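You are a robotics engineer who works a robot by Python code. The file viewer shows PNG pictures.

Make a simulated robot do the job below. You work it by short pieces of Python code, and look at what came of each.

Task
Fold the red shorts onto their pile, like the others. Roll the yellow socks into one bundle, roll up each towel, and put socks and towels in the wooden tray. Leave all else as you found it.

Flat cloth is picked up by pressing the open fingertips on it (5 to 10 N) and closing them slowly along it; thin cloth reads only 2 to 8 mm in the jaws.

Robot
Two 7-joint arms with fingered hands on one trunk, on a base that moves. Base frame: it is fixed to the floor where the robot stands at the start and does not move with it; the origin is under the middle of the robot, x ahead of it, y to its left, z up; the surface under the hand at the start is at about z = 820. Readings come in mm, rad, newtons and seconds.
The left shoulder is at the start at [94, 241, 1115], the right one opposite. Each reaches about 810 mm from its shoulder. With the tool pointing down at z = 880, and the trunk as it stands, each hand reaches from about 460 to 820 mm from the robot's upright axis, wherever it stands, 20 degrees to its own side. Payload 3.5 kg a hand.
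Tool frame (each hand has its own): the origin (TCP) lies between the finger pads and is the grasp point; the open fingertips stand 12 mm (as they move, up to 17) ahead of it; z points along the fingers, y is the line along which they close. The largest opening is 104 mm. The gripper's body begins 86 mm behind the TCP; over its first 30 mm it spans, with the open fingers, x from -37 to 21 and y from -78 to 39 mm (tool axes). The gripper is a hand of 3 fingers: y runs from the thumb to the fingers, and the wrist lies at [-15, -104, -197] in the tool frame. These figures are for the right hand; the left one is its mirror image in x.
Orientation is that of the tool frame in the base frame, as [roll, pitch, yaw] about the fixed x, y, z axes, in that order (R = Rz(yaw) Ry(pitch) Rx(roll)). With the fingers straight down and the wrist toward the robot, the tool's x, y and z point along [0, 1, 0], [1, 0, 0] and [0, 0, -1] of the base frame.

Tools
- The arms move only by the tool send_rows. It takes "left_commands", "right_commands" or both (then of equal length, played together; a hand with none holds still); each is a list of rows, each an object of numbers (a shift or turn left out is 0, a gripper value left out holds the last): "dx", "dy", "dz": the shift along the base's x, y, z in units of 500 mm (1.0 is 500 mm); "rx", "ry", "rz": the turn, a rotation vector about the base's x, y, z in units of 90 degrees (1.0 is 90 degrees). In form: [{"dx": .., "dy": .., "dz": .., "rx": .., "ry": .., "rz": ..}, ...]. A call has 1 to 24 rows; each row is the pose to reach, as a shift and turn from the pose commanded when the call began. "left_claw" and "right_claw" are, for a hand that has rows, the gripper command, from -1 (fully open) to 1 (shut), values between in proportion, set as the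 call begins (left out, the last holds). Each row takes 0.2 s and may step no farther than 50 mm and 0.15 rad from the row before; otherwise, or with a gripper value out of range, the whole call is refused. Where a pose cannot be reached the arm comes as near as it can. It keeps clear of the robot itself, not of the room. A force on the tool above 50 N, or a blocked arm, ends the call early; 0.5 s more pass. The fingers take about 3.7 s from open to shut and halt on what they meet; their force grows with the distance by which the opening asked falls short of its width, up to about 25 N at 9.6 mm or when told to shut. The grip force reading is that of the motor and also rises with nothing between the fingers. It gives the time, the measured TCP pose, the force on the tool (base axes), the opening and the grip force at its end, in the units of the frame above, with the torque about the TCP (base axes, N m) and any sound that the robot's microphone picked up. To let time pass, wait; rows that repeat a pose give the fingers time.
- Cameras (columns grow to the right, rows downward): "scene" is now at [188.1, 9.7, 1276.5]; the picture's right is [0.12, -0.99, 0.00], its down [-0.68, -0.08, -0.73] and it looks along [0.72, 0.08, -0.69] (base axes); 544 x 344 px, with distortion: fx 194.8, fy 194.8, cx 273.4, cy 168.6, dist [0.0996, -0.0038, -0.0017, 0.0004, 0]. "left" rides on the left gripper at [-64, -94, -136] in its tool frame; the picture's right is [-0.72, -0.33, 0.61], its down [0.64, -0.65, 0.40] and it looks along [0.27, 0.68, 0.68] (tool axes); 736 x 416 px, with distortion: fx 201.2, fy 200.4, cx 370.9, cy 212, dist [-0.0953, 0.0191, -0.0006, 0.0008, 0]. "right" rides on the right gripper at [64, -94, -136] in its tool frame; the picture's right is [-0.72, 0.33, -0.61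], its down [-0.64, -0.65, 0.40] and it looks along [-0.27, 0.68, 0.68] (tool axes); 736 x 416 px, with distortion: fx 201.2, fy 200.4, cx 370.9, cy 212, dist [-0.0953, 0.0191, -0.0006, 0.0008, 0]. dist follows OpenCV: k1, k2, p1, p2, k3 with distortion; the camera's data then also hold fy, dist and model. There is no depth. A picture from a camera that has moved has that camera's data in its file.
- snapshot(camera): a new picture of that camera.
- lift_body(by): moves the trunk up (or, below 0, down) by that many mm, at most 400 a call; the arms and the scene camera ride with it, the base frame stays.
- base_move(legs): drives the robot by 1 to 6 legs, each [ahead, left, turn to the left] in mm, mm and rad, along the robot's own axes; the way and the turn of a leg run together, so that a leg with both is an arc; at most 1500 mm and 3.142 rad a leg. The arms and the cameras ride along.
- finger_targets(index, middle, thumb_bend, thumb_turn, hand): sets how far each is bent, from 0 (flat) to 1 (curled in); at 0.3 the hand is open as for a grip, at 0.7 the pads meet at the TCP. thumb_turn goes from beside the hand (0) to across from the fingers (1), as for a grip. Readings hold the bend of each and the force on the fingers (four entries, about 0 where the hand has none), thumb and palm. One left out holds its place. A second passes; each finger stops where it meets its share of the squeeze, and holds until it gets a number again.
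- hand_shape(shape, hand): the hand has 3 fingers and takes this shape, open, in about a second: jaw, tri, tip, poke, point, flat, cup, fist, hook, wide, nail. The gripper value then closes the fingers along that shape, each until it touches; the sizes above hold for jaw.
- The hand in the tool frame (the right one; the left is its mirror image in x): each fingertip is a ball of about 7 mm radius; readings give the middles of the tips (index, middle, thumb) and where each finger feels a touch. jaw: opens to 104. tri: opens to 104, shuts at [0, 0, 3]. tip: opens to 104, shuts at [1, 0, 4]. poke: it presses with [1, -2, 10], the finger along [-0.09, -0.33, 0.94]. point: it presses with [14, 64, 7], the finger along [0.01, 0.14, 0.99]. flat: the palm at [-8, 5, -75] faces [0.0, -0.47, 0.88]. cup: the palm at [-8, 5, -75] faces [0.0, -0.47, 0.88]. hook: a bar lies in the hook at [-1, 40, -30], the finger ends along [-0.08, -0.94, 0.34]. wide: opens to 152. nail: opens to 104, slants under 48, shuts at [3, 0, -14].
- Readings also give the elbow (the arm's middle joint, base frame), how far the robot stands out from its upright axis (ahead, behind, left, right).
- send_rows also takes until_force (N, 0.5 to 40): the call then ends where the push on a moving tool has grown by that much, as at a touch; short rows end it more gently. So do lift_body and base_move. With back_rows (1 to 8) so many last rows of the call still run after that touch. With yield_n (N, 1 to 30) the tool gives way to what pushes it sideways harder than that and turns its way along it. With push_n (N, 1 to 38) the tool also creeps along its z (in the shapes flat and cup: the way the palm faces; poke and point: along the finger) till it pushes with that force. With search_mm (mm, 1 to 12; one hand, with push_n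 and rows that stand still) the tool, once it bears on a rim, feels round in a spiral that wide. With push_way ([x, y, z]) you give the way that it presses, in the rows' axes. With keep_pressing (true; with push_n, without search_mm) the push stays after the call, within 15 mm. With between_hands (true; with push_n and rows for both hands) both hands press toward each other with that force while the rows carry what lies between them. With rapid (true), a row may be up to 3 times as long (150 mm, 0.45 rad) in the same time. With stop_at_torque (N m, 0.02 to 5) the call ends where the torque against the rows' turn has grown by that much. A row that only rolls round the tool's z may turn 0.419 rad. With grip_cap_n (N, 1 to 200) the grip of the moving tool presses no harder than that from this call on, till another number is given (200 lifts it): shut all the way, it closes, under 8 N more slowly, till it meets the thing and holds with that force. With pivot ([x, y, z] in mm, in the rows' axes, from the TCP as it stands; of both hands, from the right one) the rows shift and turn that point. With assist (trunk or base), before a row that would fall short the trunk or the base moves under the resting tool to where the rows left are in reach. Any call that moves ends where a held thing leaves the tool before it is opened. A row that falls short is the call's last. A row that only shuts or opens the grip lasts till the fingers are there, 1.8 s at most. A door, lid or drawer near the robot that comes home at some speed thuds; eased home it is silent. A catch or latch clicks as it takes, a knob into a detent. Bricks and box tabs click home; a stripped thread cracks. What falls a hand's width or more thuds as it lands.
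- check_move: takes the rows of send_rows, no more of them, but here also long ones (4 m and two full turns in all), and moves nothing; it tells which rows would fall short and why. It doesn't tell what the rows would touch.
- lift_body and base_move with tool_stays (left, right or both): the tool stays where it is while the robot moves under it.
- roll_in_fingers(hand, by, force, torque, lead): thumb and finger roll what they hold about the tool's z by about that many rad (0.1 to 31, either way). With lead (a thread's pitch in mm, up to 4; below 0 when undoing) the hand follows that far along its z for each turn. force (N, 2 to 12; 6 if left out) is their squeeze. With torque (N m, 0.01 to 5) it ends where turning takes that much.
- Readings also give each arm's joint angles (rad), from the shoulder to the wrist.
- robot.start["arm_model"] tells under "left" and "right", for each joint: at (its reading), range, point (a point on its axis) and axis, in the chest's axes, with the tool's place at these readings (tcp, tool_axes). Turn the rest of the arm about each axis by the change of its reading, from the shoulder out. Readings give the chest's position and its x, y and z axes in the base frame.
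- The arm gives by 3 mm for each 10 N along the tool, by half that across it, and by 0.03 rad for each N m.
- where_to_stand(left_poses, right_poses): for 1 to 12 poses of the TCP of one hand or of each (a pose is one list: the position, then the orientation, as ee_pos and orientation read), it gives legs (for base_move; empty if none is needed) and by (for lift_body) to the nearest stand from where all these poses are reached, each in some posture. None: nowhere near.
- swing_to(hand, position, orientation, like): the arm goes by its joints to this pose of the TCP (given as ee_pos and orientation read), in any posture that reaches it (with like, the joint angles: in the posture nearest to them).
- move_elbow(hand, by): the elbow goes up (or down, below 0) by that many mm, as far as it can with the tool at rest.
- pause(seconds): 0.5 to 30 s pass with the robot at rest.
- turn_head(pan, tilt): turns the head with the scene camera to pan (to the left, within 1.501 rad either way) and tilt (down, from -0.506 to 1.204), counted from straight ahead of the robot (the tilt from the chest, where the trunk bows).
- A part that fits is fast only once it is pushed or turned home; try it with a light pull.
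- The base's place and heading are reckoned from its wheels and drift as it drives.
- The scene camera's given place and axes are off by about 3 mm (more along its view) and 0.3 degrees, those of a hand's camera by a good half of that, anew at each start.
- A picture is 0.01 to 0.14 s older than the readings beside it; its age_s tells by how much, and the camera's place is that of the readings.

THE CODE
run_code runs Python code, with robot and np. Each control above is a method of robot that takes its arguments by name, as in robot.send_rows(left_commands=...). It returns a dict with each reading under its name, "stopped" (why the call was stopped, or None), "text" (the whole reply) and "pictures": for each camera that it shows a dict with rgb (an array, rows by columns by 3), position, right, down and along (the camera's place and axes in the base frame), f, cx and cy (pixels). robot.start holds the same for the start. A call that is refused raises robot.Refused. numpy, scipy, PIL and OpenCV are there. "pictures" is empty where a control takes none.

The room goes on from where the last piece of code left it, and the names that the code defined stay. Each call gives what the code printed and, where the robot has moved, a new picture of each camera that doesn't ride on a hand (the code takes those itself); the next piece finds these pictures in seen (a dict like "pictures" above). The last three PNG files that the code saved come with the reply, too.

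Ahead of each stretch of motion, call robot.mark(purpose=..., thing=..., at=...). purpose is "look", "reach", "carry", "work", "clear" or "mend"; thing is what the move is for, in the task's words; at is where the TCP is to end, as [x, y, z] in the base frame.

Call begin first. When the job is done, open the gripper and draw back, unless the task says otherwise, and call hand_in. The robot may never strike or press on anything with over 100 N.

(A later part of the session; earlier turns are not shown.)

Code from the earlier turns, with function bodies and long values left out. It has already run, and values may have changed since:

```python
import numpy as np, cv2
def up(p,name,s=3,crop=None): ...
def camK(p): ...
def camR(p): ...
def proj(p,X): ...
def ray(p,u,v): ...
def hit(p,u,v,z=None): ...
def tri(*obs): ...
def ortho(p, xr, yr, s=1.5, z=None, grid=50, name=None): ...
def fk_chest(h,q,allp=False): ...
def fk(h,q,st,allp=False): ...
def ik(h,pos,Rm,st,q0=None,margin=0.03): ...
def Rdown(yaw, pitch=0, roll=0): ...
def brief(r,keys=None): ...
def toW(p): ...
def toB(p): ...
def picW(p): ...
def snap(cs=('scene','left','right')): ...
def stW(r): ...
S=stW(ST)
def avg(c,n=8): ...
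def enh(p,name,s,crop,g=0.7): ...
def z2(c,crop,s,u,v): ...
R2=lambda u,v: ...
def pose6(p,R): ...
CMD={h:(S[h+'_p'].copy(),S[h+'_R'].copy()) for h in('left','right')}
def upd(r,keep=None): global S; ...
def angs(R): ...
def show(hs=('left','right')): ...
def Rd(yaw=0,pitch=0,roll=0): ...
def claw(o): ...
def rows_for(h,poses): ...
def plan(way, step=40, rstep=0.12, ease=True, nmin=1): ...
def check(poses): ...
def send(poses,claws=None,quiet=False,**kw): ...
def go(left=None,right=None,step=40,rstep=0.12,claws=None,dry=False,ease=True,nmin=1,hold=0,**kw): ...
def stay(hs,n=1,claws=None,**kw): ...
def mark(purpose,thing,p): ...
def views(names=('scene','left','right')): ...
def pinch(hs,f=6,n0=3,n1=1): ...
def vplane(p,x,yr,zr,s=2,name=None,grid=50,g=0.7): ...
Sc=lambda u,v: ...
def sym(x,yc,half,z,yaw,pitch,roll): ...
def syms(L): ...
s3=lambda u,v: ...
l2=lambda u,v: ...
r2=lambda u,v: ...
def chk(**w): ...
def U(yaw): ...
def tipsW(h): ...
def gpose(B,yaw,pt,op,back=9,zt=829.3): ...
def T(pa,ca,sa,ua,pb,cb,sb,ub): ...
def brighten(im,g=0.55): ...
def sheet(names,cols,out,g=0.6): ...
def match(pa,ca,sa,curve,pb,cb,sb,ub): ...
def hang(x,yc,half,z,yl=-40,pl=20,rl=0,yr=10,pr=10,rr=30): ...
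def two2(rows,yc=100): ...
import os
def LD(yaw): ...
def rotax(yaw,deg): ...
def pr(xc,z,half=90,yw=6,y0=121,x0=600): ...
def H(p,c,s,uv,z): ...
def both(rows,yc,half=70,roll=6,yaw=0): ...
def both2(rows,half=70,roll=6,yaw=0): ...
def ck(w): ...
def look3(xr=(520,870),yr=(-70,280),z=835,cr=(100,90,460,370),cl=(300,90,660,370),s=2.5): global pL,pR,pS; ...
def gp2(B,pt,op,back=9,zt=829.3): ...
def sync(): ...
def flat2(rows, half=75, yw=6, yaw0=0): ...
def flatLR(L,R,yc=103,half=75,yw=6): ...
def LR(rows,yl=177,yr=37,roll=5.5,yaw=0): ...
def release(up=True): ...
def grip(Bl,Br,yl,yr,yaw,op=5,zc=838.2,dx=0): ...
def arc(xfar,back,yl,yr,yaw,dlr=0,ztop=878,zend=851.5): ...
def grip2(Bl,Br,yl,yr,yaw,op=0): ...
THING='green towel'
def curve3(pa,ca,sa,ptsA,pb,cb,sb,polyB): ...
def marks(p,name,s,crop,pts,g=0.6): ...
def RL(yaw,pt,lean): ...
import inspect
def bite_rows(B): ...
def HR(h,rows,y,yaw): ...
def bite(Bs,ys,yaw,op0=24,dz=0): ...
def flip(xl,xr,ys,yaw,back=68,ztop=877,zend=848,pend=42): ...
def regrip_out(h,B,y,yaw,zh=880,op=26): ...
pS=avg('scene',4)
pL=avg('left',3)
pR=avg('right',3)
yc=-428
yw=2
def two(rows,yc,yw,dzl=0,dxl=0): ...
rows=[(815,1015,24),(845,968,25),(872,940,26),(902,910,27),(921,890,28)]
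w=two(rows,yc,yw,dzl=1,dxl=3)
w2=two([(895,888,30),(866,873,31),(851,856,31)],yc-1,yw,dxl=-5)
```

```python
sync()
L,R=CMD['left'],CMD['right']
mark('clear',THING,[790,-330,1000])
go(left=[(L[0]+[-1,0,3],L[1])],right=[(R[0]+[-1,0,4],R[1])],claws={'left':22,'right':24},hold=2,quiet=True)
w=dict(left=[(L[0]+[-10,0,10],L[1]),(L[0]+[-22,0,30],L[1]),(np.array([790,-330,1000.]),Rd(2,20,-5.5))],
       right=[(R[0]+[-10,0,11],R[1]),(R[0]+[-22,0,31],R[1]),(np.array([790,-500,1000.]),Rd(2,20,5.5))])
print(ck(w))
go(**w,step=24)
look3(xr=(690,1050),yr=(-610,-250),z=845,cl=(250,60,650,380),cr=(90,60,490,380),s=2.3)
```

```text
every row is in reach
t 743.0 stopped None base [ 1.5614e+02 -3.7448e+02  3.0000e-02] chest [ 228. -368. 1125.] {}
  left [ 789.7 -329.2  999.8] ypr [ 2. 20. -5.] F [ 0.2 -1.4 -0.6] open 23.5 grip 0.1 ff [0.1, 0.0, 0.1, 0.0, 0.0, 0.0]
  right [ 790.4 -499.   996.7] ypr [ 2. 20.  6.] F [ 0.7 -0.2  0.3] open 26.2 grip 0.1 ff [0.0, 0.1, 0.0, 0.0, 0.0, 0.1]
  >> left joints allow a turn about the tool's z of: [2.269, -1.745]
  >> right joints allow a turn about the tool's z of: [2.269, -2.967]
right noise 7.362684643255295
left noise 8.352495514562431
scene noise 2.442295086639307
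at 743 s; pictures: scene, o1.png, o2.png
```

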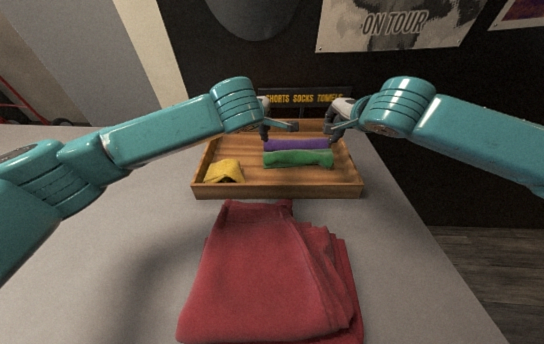

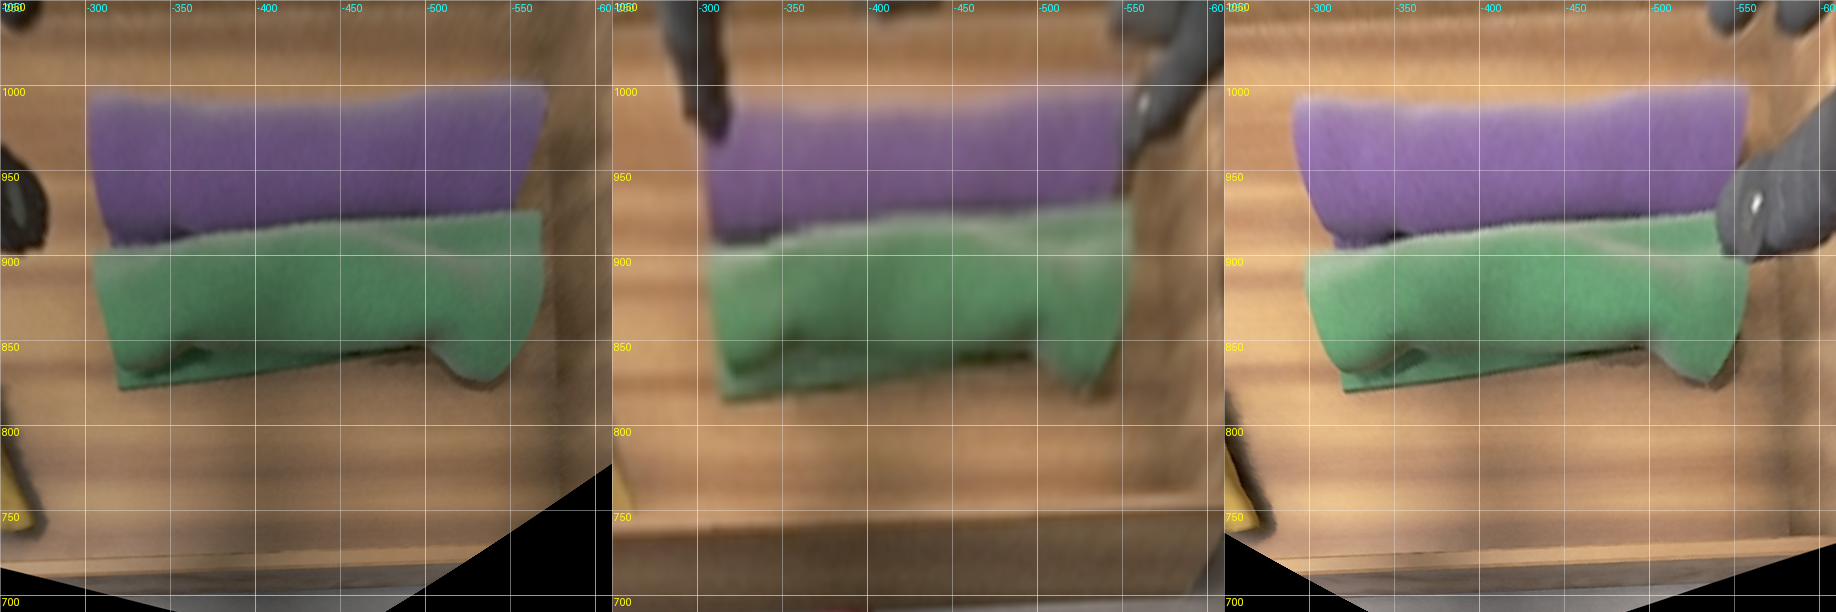

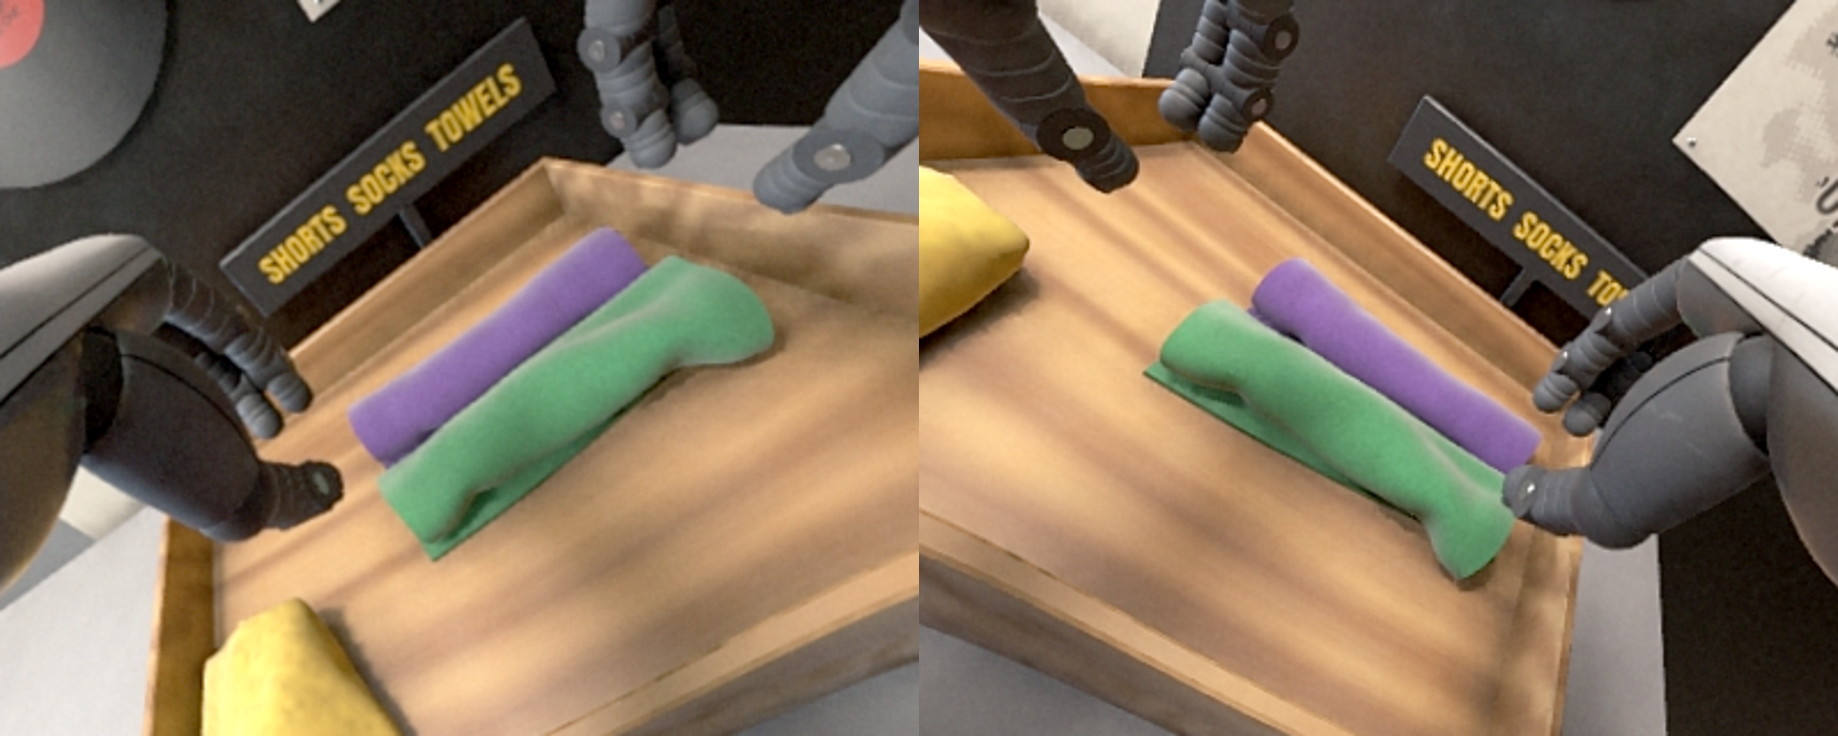

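```python
THING='pink towel'
mark('reach',THING,[860,700,850])
r=robot.base_move(legs=[[2,1010,0]]); upd(r); show(); sync()
look3(xr=(760,1110),yr=(600,950),z=832,cl=(200,40,600,360),cr=(90,40,490,360),s=2.3)
```

```text
t 748.3 stopped None base [1.3699e+02 6.2891e+02 1.0000e-02] chest [ 210.  633. 1125.] {}
  left [772.1 660.1 999.6] ypr [ 1. 20. -5.] F [ 0.2 -0.8 -1. ] open 23.5 grip 0.1 ff [0.0, 0.0, 0.0, 0.0, 0.0, 0.0]
  right [769.1 490.8 996.7] ypr [ 1. 20.  6.] F [ 0.6 -0.2  0.6] open 26.2 grip 0.0 ff [0.0, 0.1, 0.0, 0.1, 0.0, 0.0]
right noise 9.608449606326644
left noise 2.1740785256410255
scene noise 2.439715857273142
at 748 s; pictures: scene, o1.png, o2.png
```

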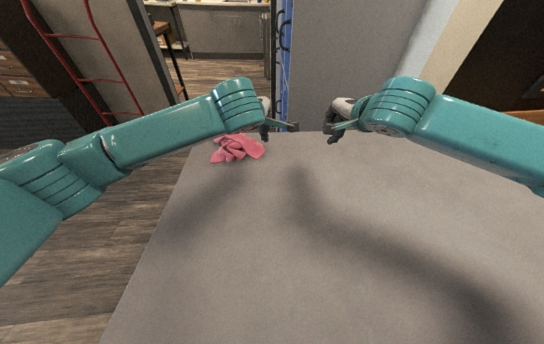

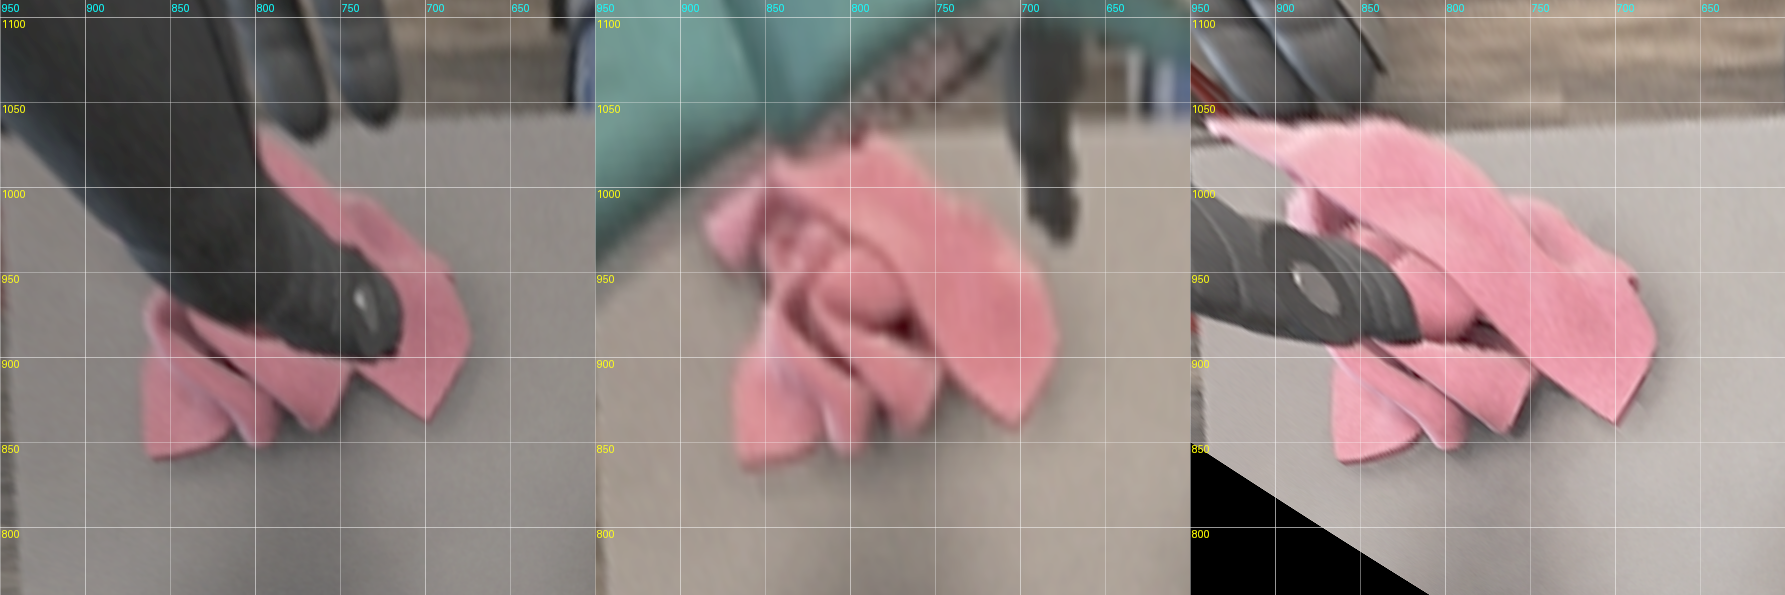

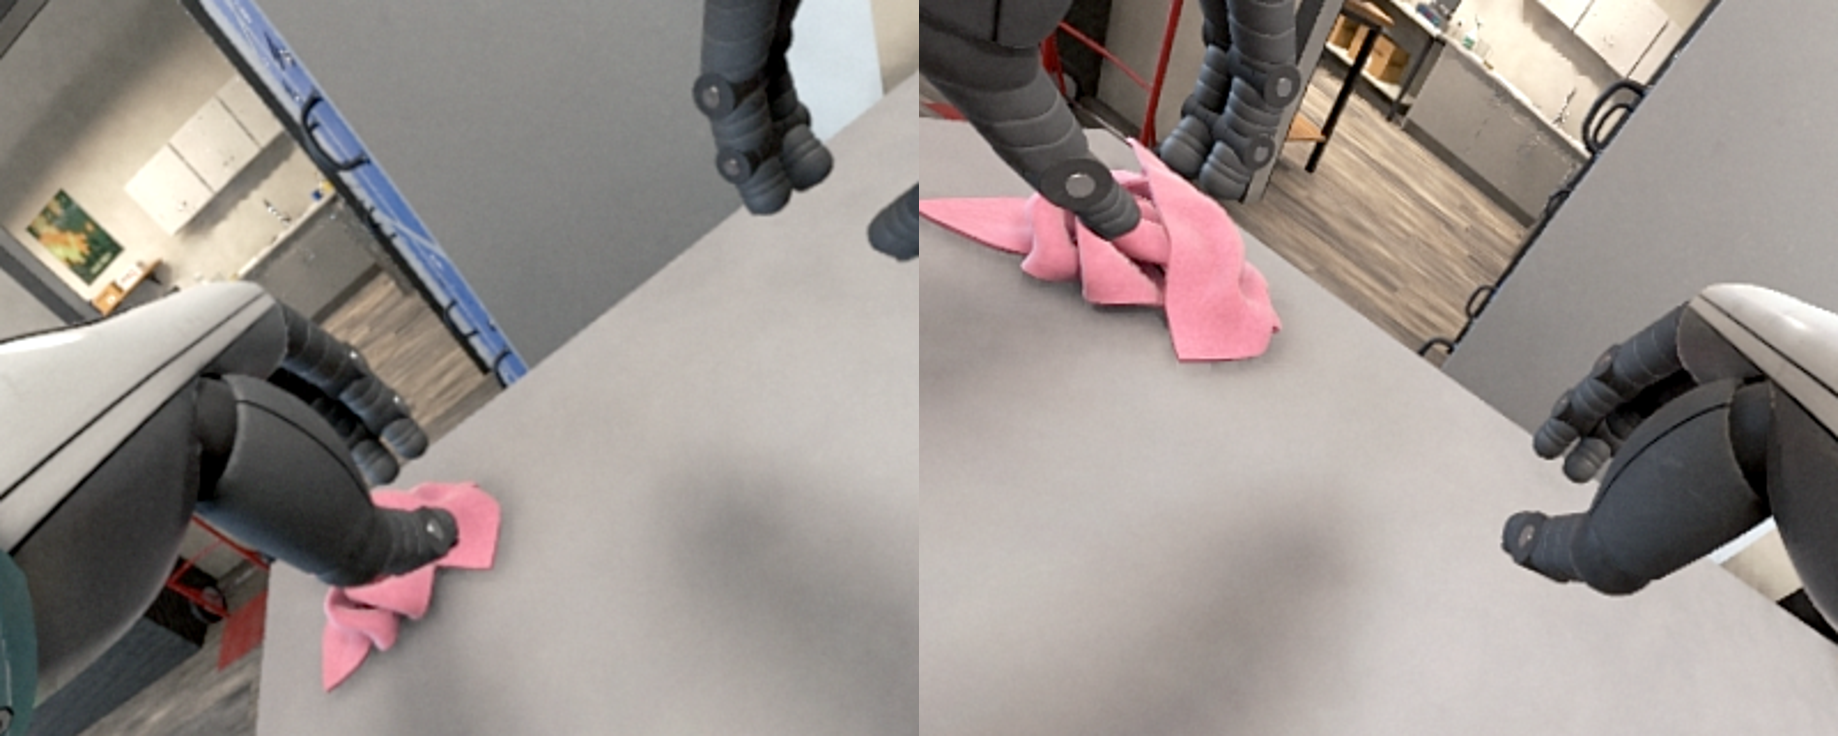

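```python
pR=avg('right',8); pL=avg('left',6); pS=avg('scene',10)
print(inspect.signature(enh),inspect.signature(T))
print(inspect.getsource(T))
cR=(80,85,260,210); cS=(200,122,280,172); cL=(330,230,430,350)
enh(pR,'a.png',8,cR,1.0); enh(pS,'b.png',16,cS,1.0); enh(pL,'c.png',8,cL,1.0)
```

```text
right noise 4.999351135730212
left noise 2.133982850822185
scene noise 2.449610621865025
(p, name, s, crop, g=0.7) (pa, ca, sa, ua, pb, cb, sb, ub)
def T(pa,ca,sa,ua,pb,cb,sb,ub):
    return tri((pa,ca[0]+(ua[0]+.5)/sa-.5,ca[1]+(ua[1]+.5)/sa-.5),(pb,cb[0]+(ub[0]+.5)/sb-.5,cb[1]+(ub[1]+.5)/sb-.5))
at 748 s; pictures: a.png, b.png, c.png
```

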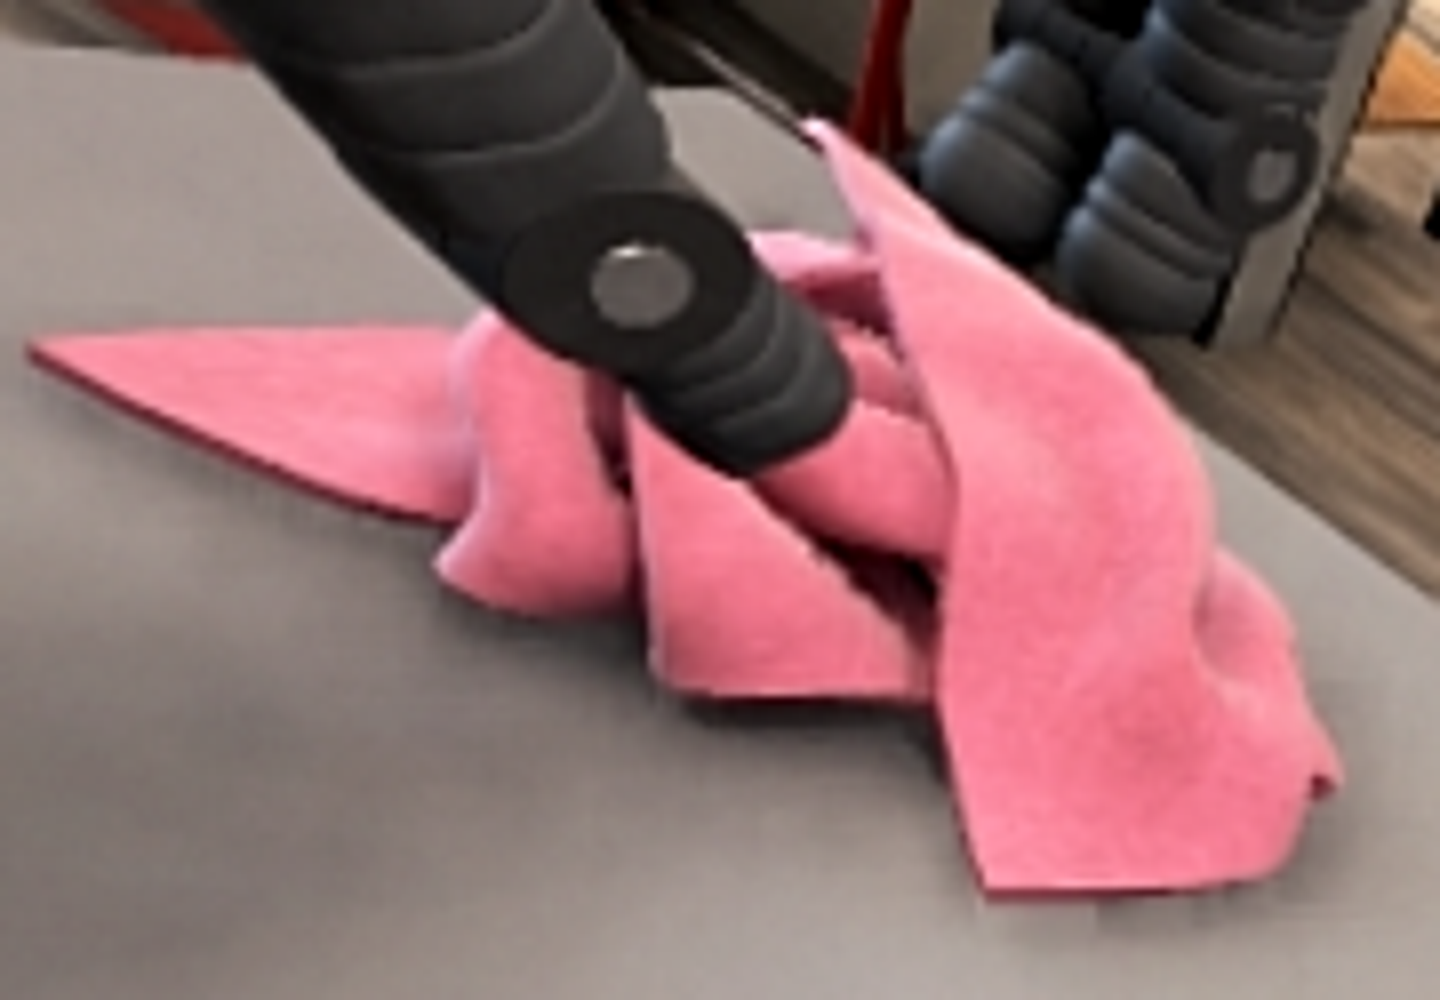

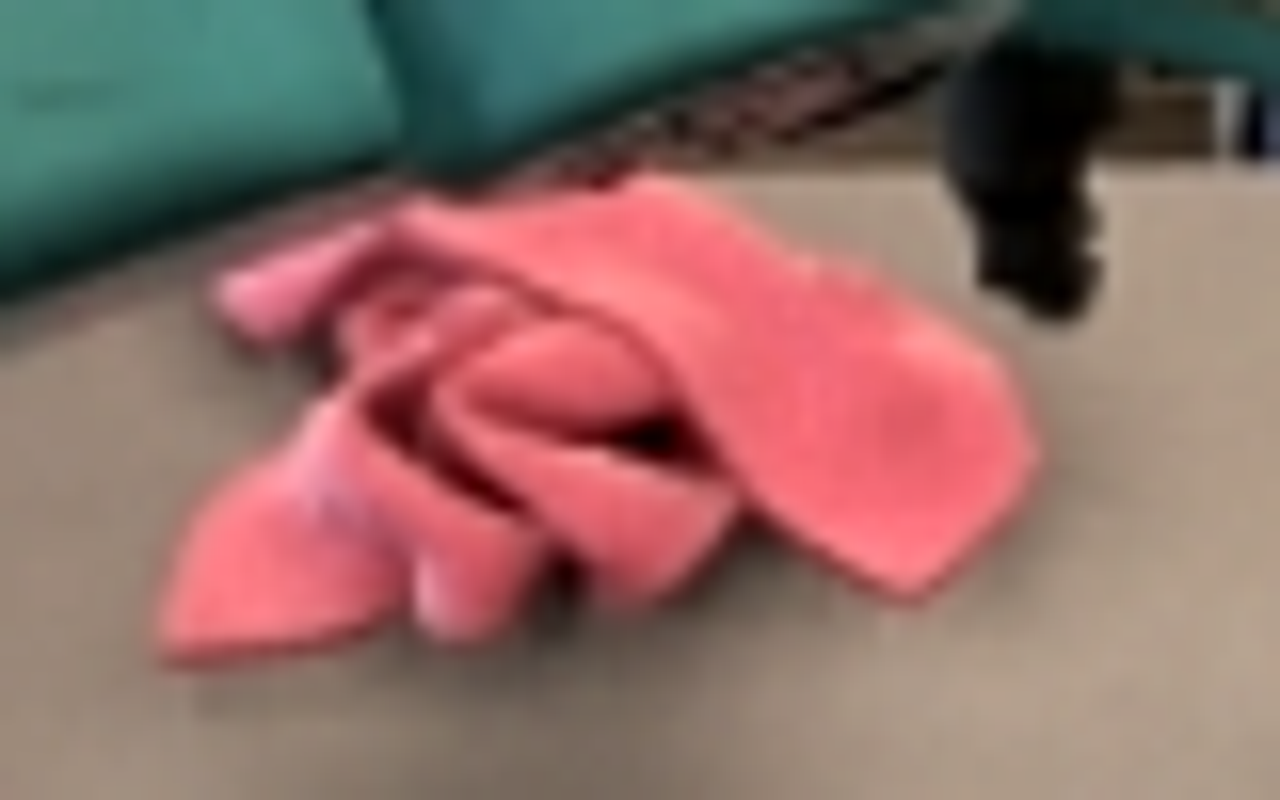

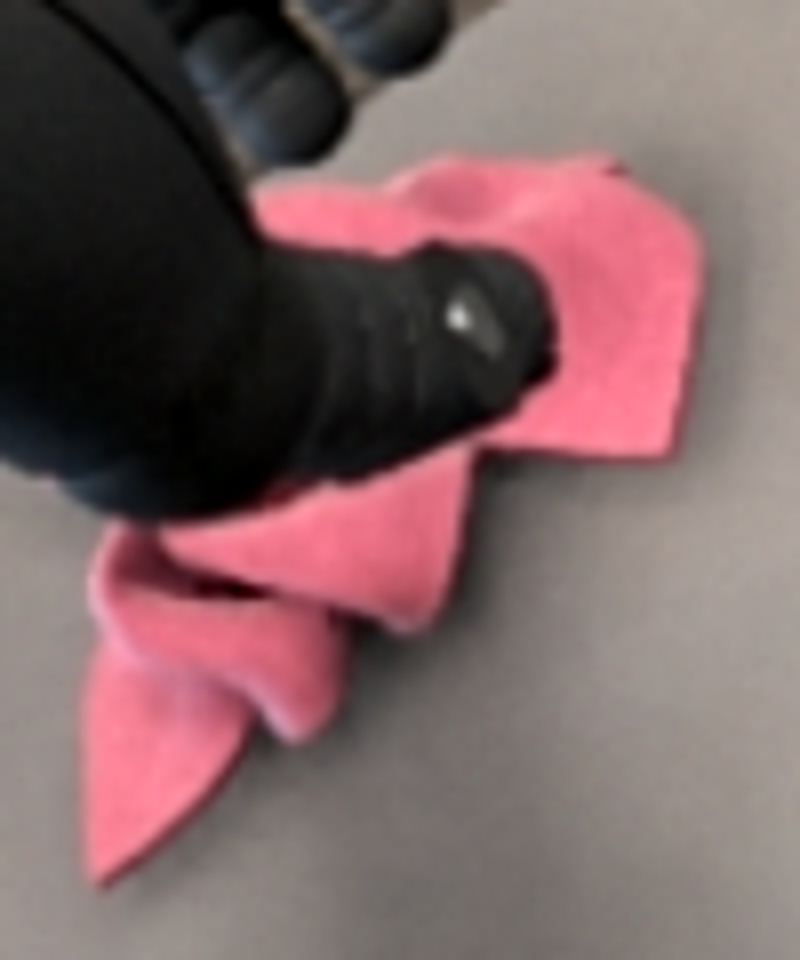

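```python
print('A',T(pR,cR,8,(985,888),pL,cL,8,(672,455)),T(pR,cR,8,(985,888),pS,cS,16,(915,590)))
print('B',T(pR,cR,8,(25,343),pL,cL,8,(96,882)),T(pR,cR,8,(25,343),pS,cS,16,(160,650)))
print('tip',T(pR,cR,8,(812,122),pS,cS,16,(405,205)))
print('hem1',T(pR,cR,8,(1270,872),pL,cL,8,(700,255)))
print('hem1b',T(pR,cR,8,(1335,780),pL,cL,8,(615,160)))
print('hem2',T(pR,cR,8,(942,700),pS,cS,16,(745,500)),T(pR,cR,8,(945,440),pS,cS,16,(640,340)))
print('fold',T(pR,cR,8,(437,565),pL,cL,8,(290,738)),T(pR,cR,8,(655,680),pL,cL,8,(410,630)))
```

```text
A (array([851.4, 693.6, 843.8]), [0.3, 0.3]) (array([863.6, 702.4, 829.9]), [0.5, 0.5])
B (array([832.5, 852. , 841.5]), [1.0, 1.0]) (array([840.6, 865.8, 829.9]), [0.2, 0.2])
tip (array([903.4, 810.9, 911.8]), [6.1, 6.1])
hem1 (array([904.5, 673.5, 835.7]), [1.6, 1.6])
hem1b (array([928.1, 679. , 849.8]), [0.7, 0.7])
hem2 (array([893.6, 744.2, 832. ]), [0.0, 0.0]) (array([899.8, 764.5, 877. ]), [3.7, 3.7])
fold (array([843.2, 798.5, 838.2]), [0.8, 0.8]) (array([853.4, 765.7, 835.4]), [1.3, 1.3])
at 748 s; pictures: none, as the robot has not moved
```

```python
sync()
w=[(np.array([850,692,920.]),Rd(8,10,0)),(np.array([875,703,872.]),Rd(11,6,0))]
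print(ck(dict(left=w+[(np.array([877,703,832.]),Rd(11,5,0))])))
mark('reach',THING,[877,703,833])
go(left=w,step=30,claws={'left':30})
look3(xr=(780,1000),yr=(600,820),z=830,cl=(290,120,500,330),cr=(80,80,290,290),s=4)
```

```text
every row is in reach
t 750.1 stopped None base [1.3694e+02 6.2921e+02 1.0000e-02] chest [ 210.  634. 1125.] {}
  left [874.8 703.7 871.8] ypr [11.  6. -0.] F [ 0.4 -1.   0.1] open 29.9 grip 0.0 ff [0.1, 0.1, 0.1, 0.1, 0.0, 0.1]
  >> left joints allow a turn about the tool's z of: [0.873, -0.349]
right noise 21.011561977424748
left noise 10.215123545498885
scene noise 2.4415861548107616
at 750 s; pictures: scene, o1.png, o2.png
```

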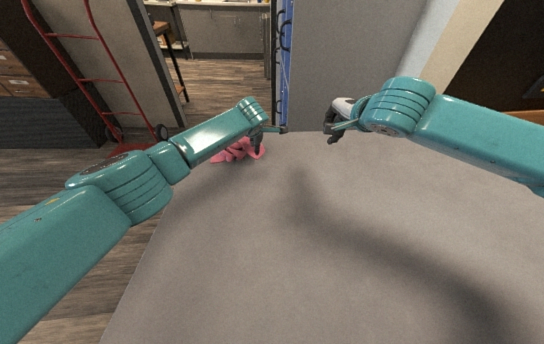

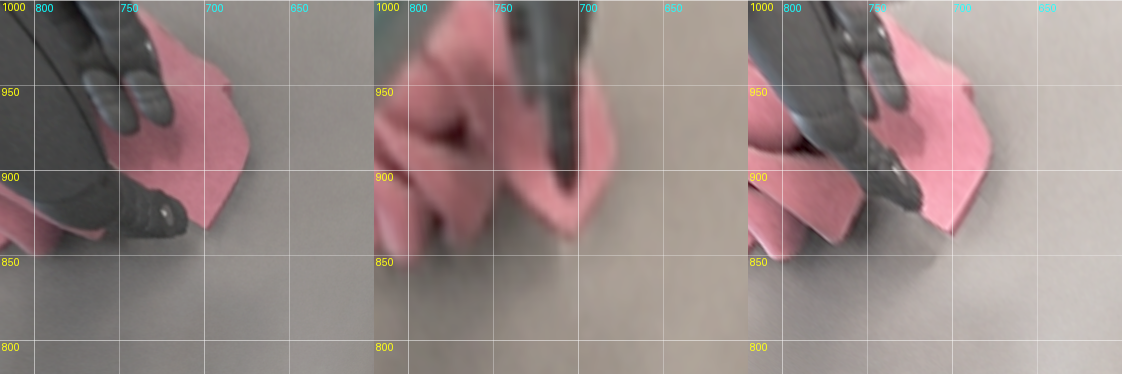

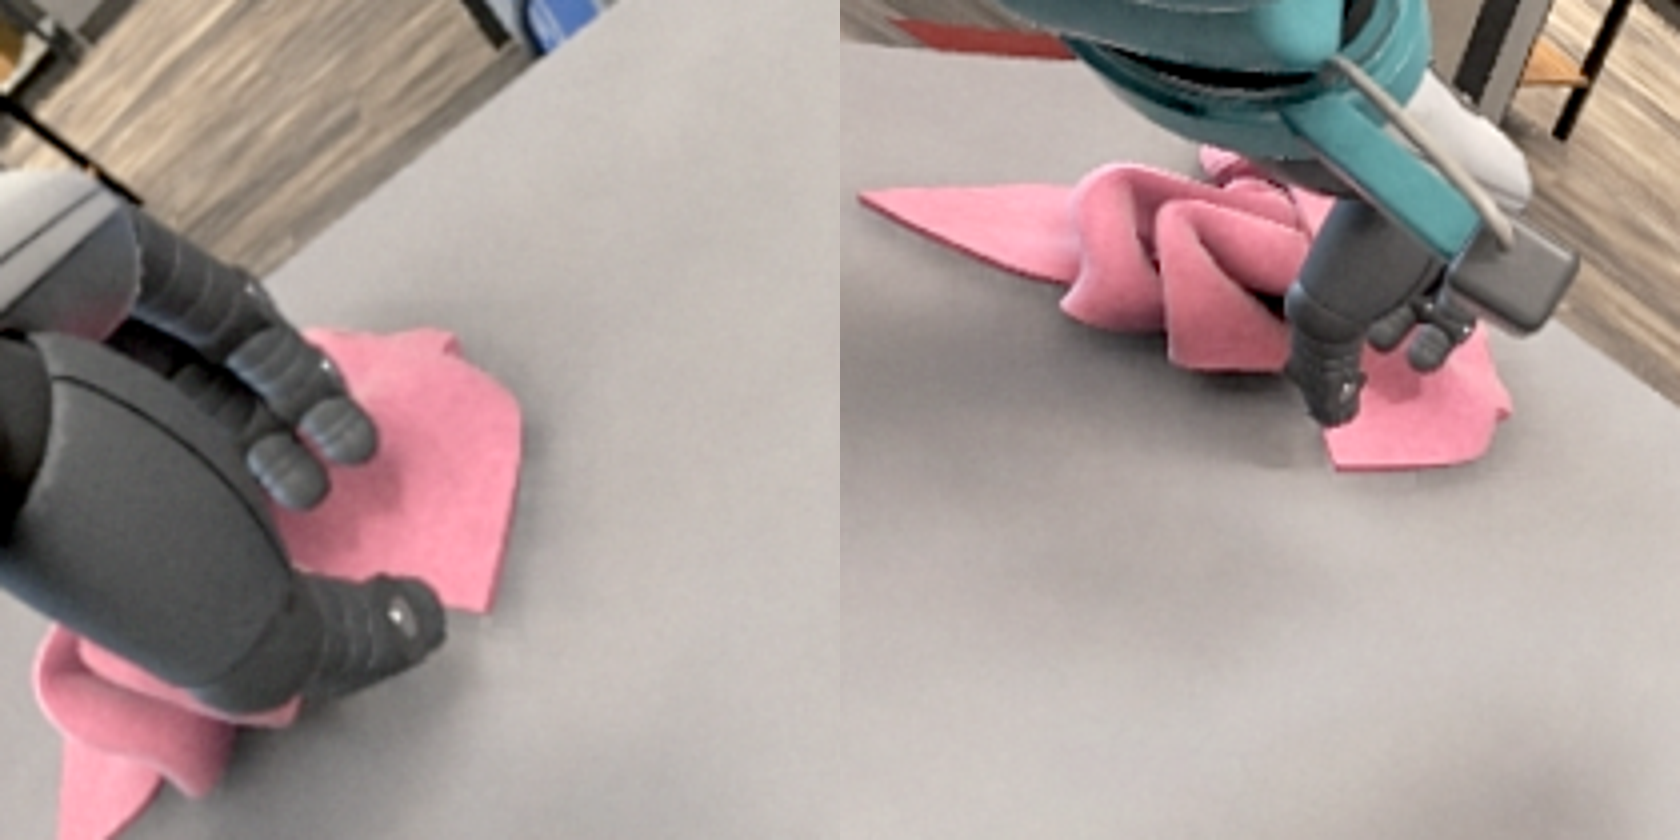

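```python
sync()
for pt in (5,7,9,11):
    t=ck(dict(left=[(np.array([885,704,850.]),Rd(11,pt,0)),(np.array([885,704,830.]),Rd(11,pt,0))]))
    print(pt,t[:100])
    if 'short' not in t: break
go(left=[(np.array([885,704,843.]),Rd(11,pt,0))],step=15,quiet=True)
go(left=[(np.array([885,704,829.]),Rd(11,pt,0))],step=5,until_force=4)
print(tipsW('left').round(1))
```

```text
5 every row is in reach
t 753.0 stopped stopped in row 4 (left hand): the force on the tool changed by as much as was asked; the commanded pose now lies on the row's line, as far along as the tool got base [1.3694e+02 6.2921e+02 1.0000e-02] chest [ 209.  634. 1126.] {}
  left [885.3 704.5 834.9] ypr [11.  5.  1.] F [-0.2 -0.5  1.2] open 29.7 grip 0.1 ff [0.0, 0.0, 0.0, 0.0, 0.1, 0.0]
  >> left joints allow a turn about the tool's z of: [0.698, -0.175]
  >> stopped in row 4 (left hand): the force on the tool changed by as much as was asked; the commanded pose now lies on the row's line, as far along as the tool got
[[908.6 702.6 833.1]
 [905.6 719.4 832.8]
 [863.  700.1 830. ]]
at 753 s; pictures: scene
```

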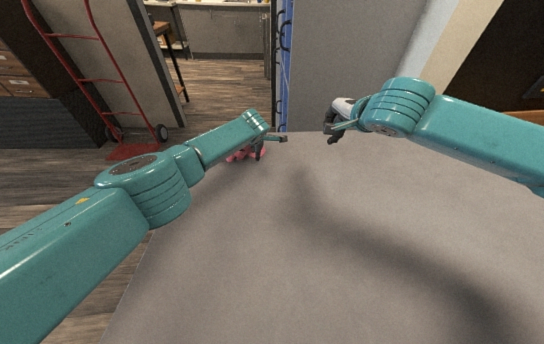

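```python
sync()
r=pinch(['left'],f=7)
print(S['left_fingertips'])
sync()
p,R=CMD['left']
mark('work',THING,[650,760,1285])
go(left=[(p+[-2,0,20],R),(p+[-12,0,55],Rd(8,10,0))],step=15)
print(S['left_fingertips'])
look3(xr=(780,1000),yr=(600,820),z=830,cl=(290,120,500,330),cr=(80,80,290,290),s=4)
```

```text
t 756.8 stopped None base [1.3704e+02 6.2922e+02 1.0000e-02] chest [ 209.  634. 1126.] {}
  left [885.8 703.6 833.8] ypr [11.  5.  1.] F [ 1.6 -1.5  6.4] open 0.0 grip 24.3 ff [0.0, 0.1, 0.0, 0.1, 0.1, 0.0]
  >> left joints allow a turn about the tool's z of: [0.698, 0.0]
[[-7.1, 0.9, 3.3], [11.2, -0.6, 3.4], [2.0, -0.4, 0.7]]
t 758.4 stopped None base [1.3694e+02 6.2921e+02 1.0000e-02] chest [ 209.  634. 1126.] {}
  left [873.2 704.  885.6] ypr [ 8. 10. -0.] F [ 0.8 -1.  -0.5] open 0.0 grip 2.3 ff [0.1, 0.0, 0.0, 0.0, 0.0, 0.0]
  >> left joints allow a turn about the tool's z of: [1.047, -0.524]
[[-6.6, 3.8, 3.9], [12.4, 2.7, 2.0], [1.5, -1.3, 0.7]]
right noise 2.3838543844063547
left noise 2.56986722233835
scene noise 2.4365238828089377
at 758 s; pictures: scene, o1.png, o2.png
```

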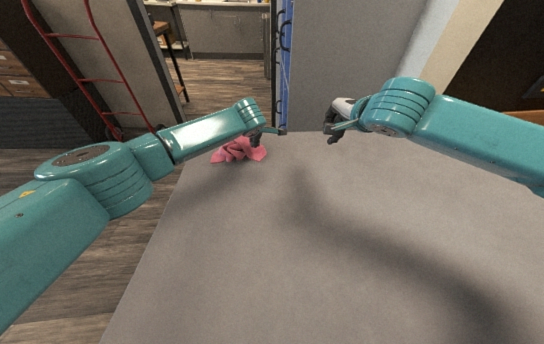

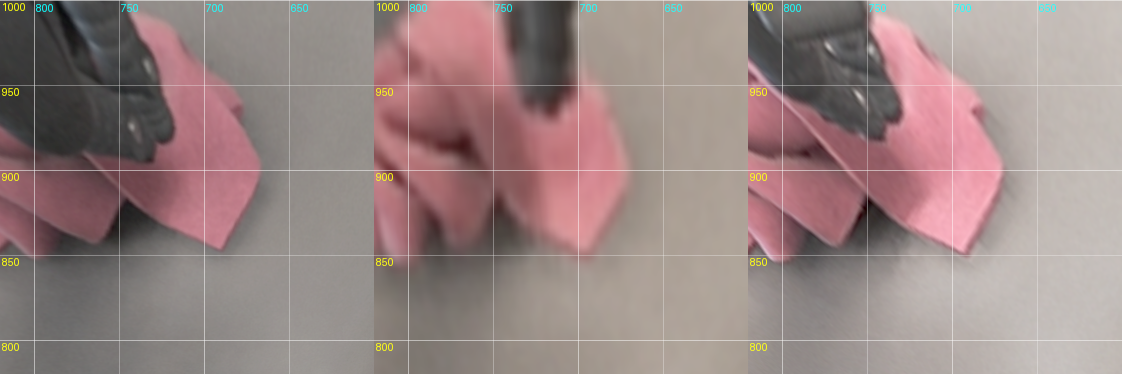

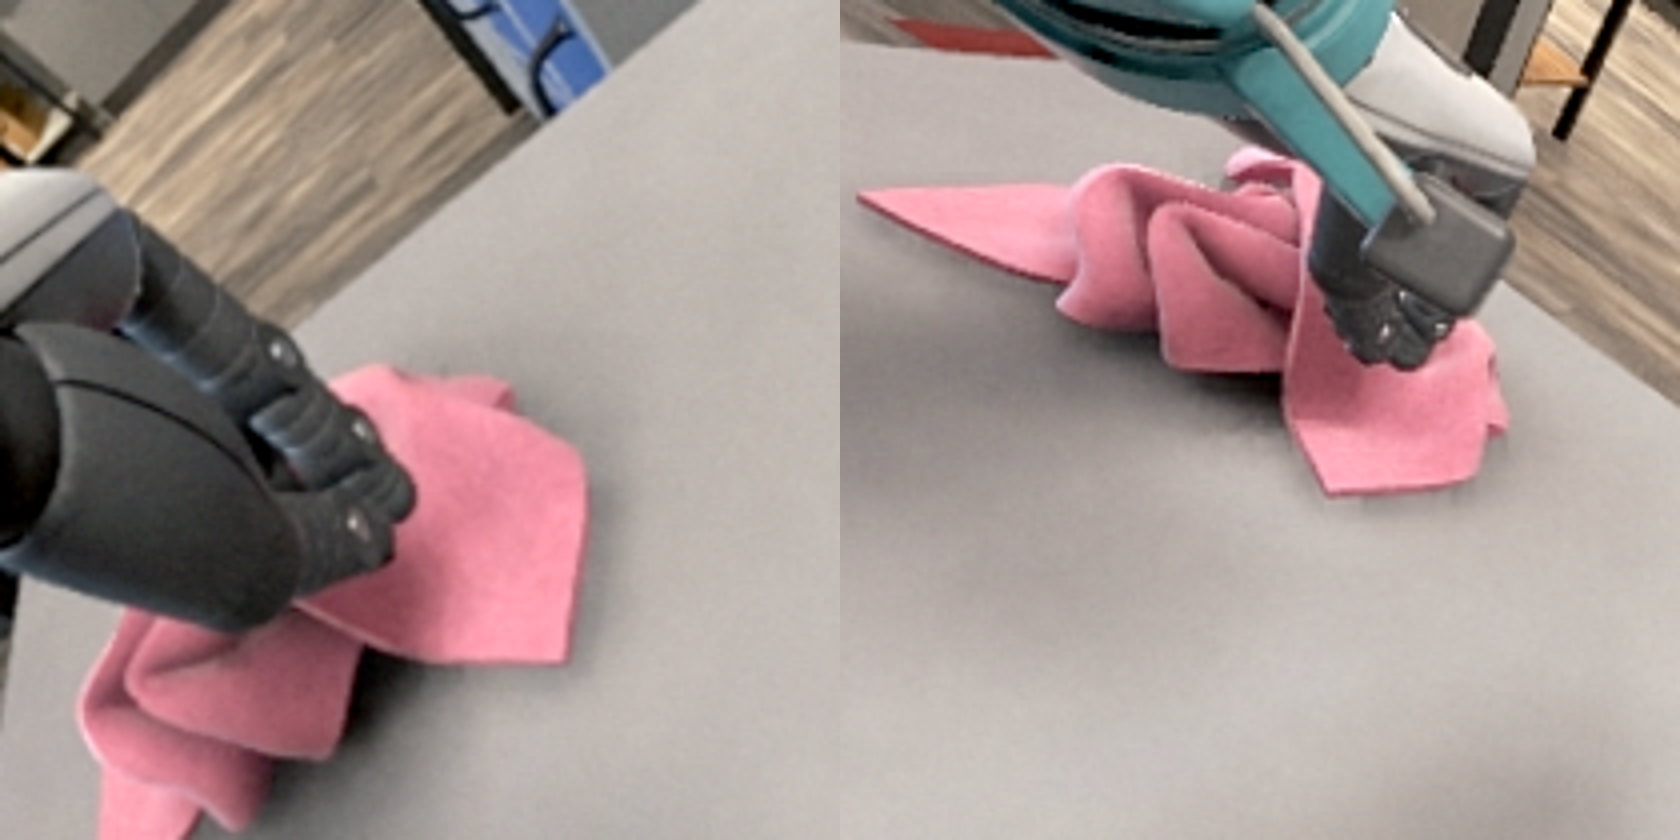

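```python
sync()
A=np.array([853,691.]); b=np.array([0.956,0.292]); c=A+36*b
Rp=Rd(17,4,0)
print(c,ck(dict(left=[(np.array([*c,860.]),Rp),(np.array([*c,830.]),Rp)])))
mark('mend',THING,[*c,834])
go(left=[(np.array([c[0]-3,c[1],872.]),Rp),(np.array([*c,845.]),Rp)],step=9,claws={'left':35},quiet=True)
go(left=[(np.array([*c,829.]),Rp)],step=5,until_force=4)
print(tipsW('left').round(1))
look3(xr=(780,1000),yr=(600,820),z=828,cl=(290,120,500,330),cr=(80,80,290,290),s=4)
```

```text
[887.416 701.512] left hand would fall short: row 2 (row 2: the arm is stretched; short by 8.0 mm and 0.0 rad; the last pose is in reach with the trunk moved by -100.0 mm; with assist the robot looks for a place from which the rows are in reach)
t 761.1 stopped None base [1.3694e+02 6.2921e+02 1.0000e-02] chest [ 209.  634. 1126.] {}
  left [885.8 701.8 843. ] ypr [17.  4. -0.] F [ 0.2 -0.3  0.1] open 33.7 grip 0.0 ff [0.1, 0.1, 0.1, 0.0, 0.1, 0.1]
  >> left hand out of reach, approached as far as the arm can: row 2 (row 2: the arm is stretched; short by 4.0 mm and 0.0 rad)
  >> left joints allow a turn about the tool's z of: [0.698, 0.0]
[[912.3 703.1 840.5]
 [906.2 719.2 841. ]
 [862.  694.3 838. ]]
right noise 16.771481108904684
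left noise 3.995233678232999
scene noise 2.4494877165982674
at 761 s; pictures: scene, o1.png, o2.png
```

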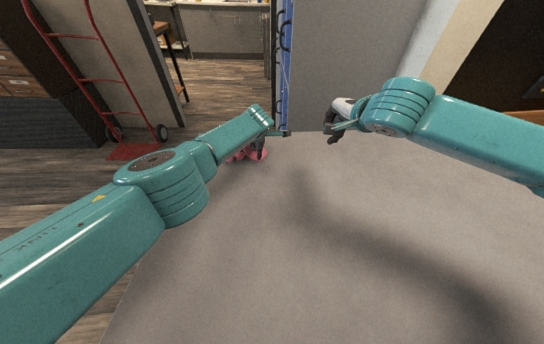

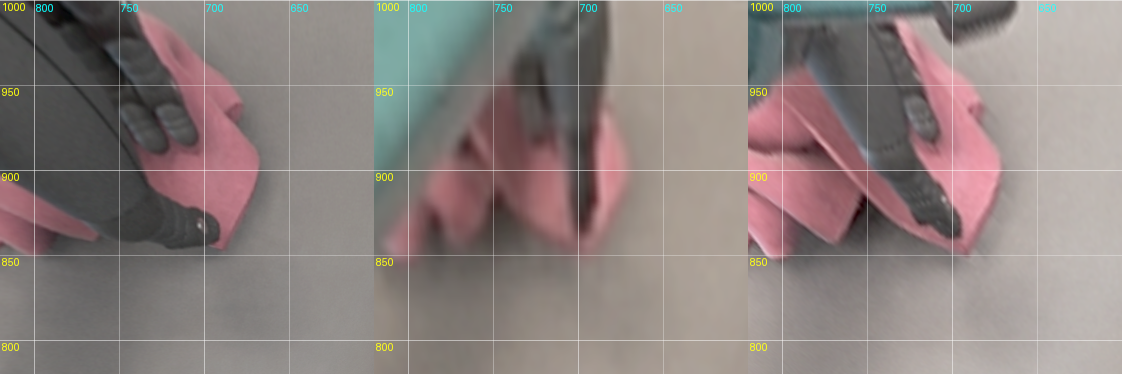

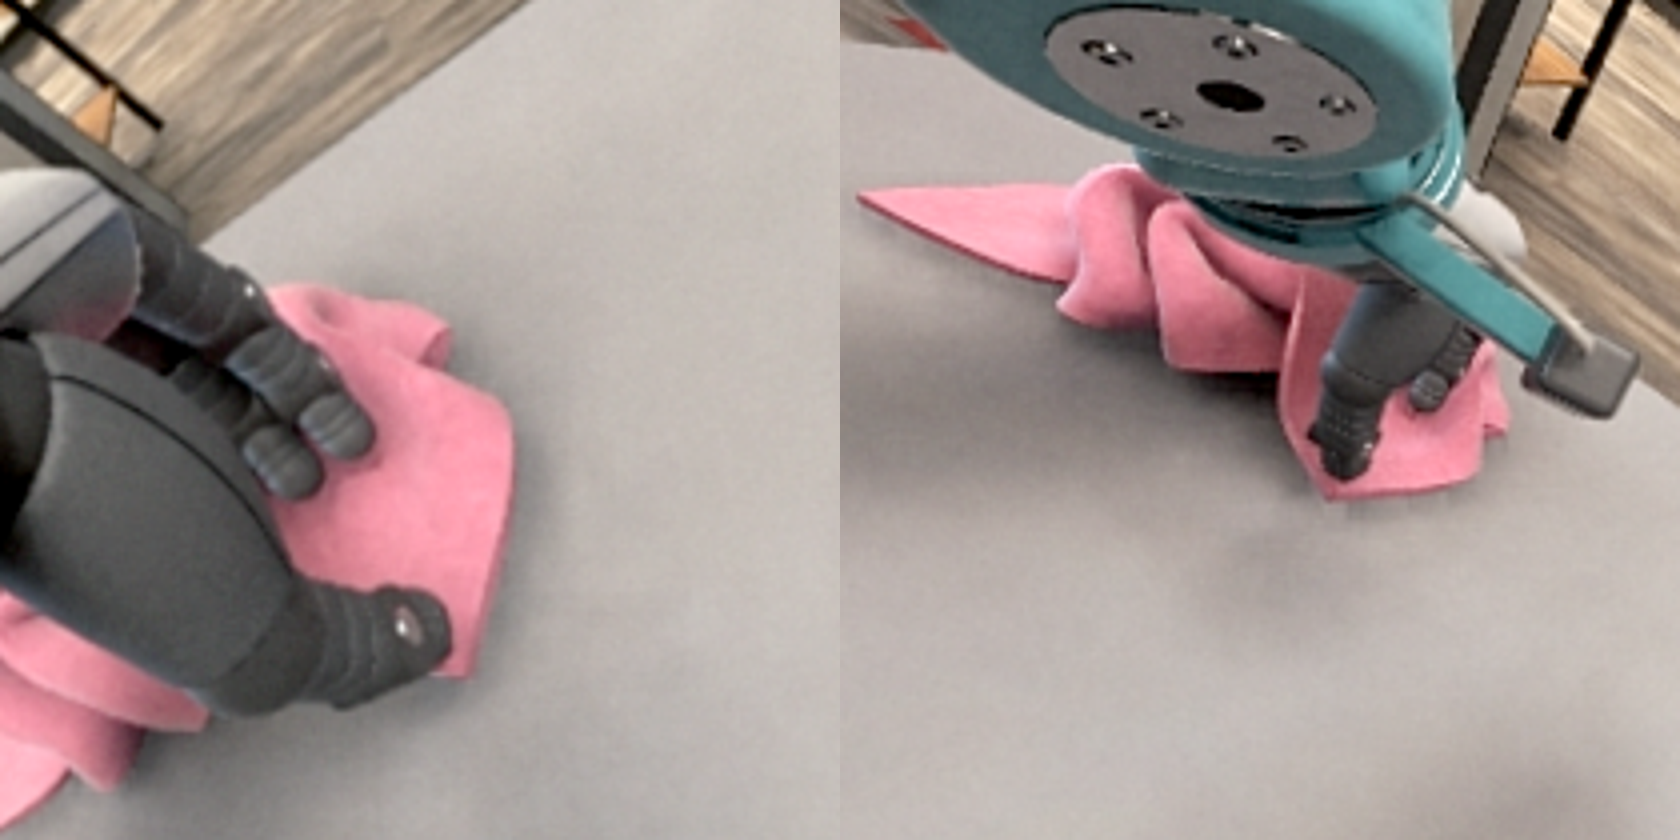

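```python
sync()
c=np.array([887,702.]); Rp=Rd(15,8.5,0)
t=ck(dict(left=[(np.array([*c,838.]),Rp),(np.array([*c,826.]),Rp)])); print(t)
if 'short' not in t:
    go(left=[(np.array([*c,840.]),Rp),(np.array([*c,829.]),Rp)],step=5,until_force=4)
    print(tipsW('left').round(1))
    sync()
    r=pinch(['left'],f=7)
    print(S['left_fingertips'])
    look3(xr=(780,1000),yr=(600,820),z=828,cl=(290,120,500,330),cr=(80,80,290,290),s=4)
```

```text
every row is in reach
t 762.3 stopped stopped in row 4 (left hand): the force on the tool changed by as much as was asked; the commanded pose now lies on the row's line, as far along as the tool got base [1.3694e+02 6.2921e+02 1.0000e-02] chest [ 209.  634. 1125.] {}
  left [886.1 702.2 838.2] ypr [15.  8.  0.] F [ 0.1 -0.5  1.2] open 33.7 grip 0.1 ff [0.0, 0.0, 0.1, 0.0, 0.0, 0.1]
  >> left joints allow a turn about the tool's z of: [0.698, -0.175]
  >> stopped in row 4 (left hand): the force on the tool changed by as much as was asked; the commanded pose now lies on the row's line, as far along as the tool got
[[912.7 703.  837.5]
 [906.9 719.2 838. ]
 [862.4 695.4 831.4]]
t 765.9 stopped None base [1.3694e+02 6.2921e+02 1.0000e-02] chest [ 209.  634. 1125.] {}
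  left [887.  702.7 833.7] ypr [15.  8.  0.] F [-0.5  0.   4.1] open 0.0 grip 24.7 ff [0.1, 0.1, 0.1, 0.0, 0.0, 0.0]
  >> left joints allow a turn about the tool's z of: [0.698, -0.175]
[[-6.7, 0.0, 3.1], [9.7, -1.8, 2.9], [-0.1, 4.7, -0.4]]
right noise 21.585065452550168
left noise 10.438168460841695
scene noise 2.4431803608071134
at 766 s; pictures: scene, o1.png, o2.png
```

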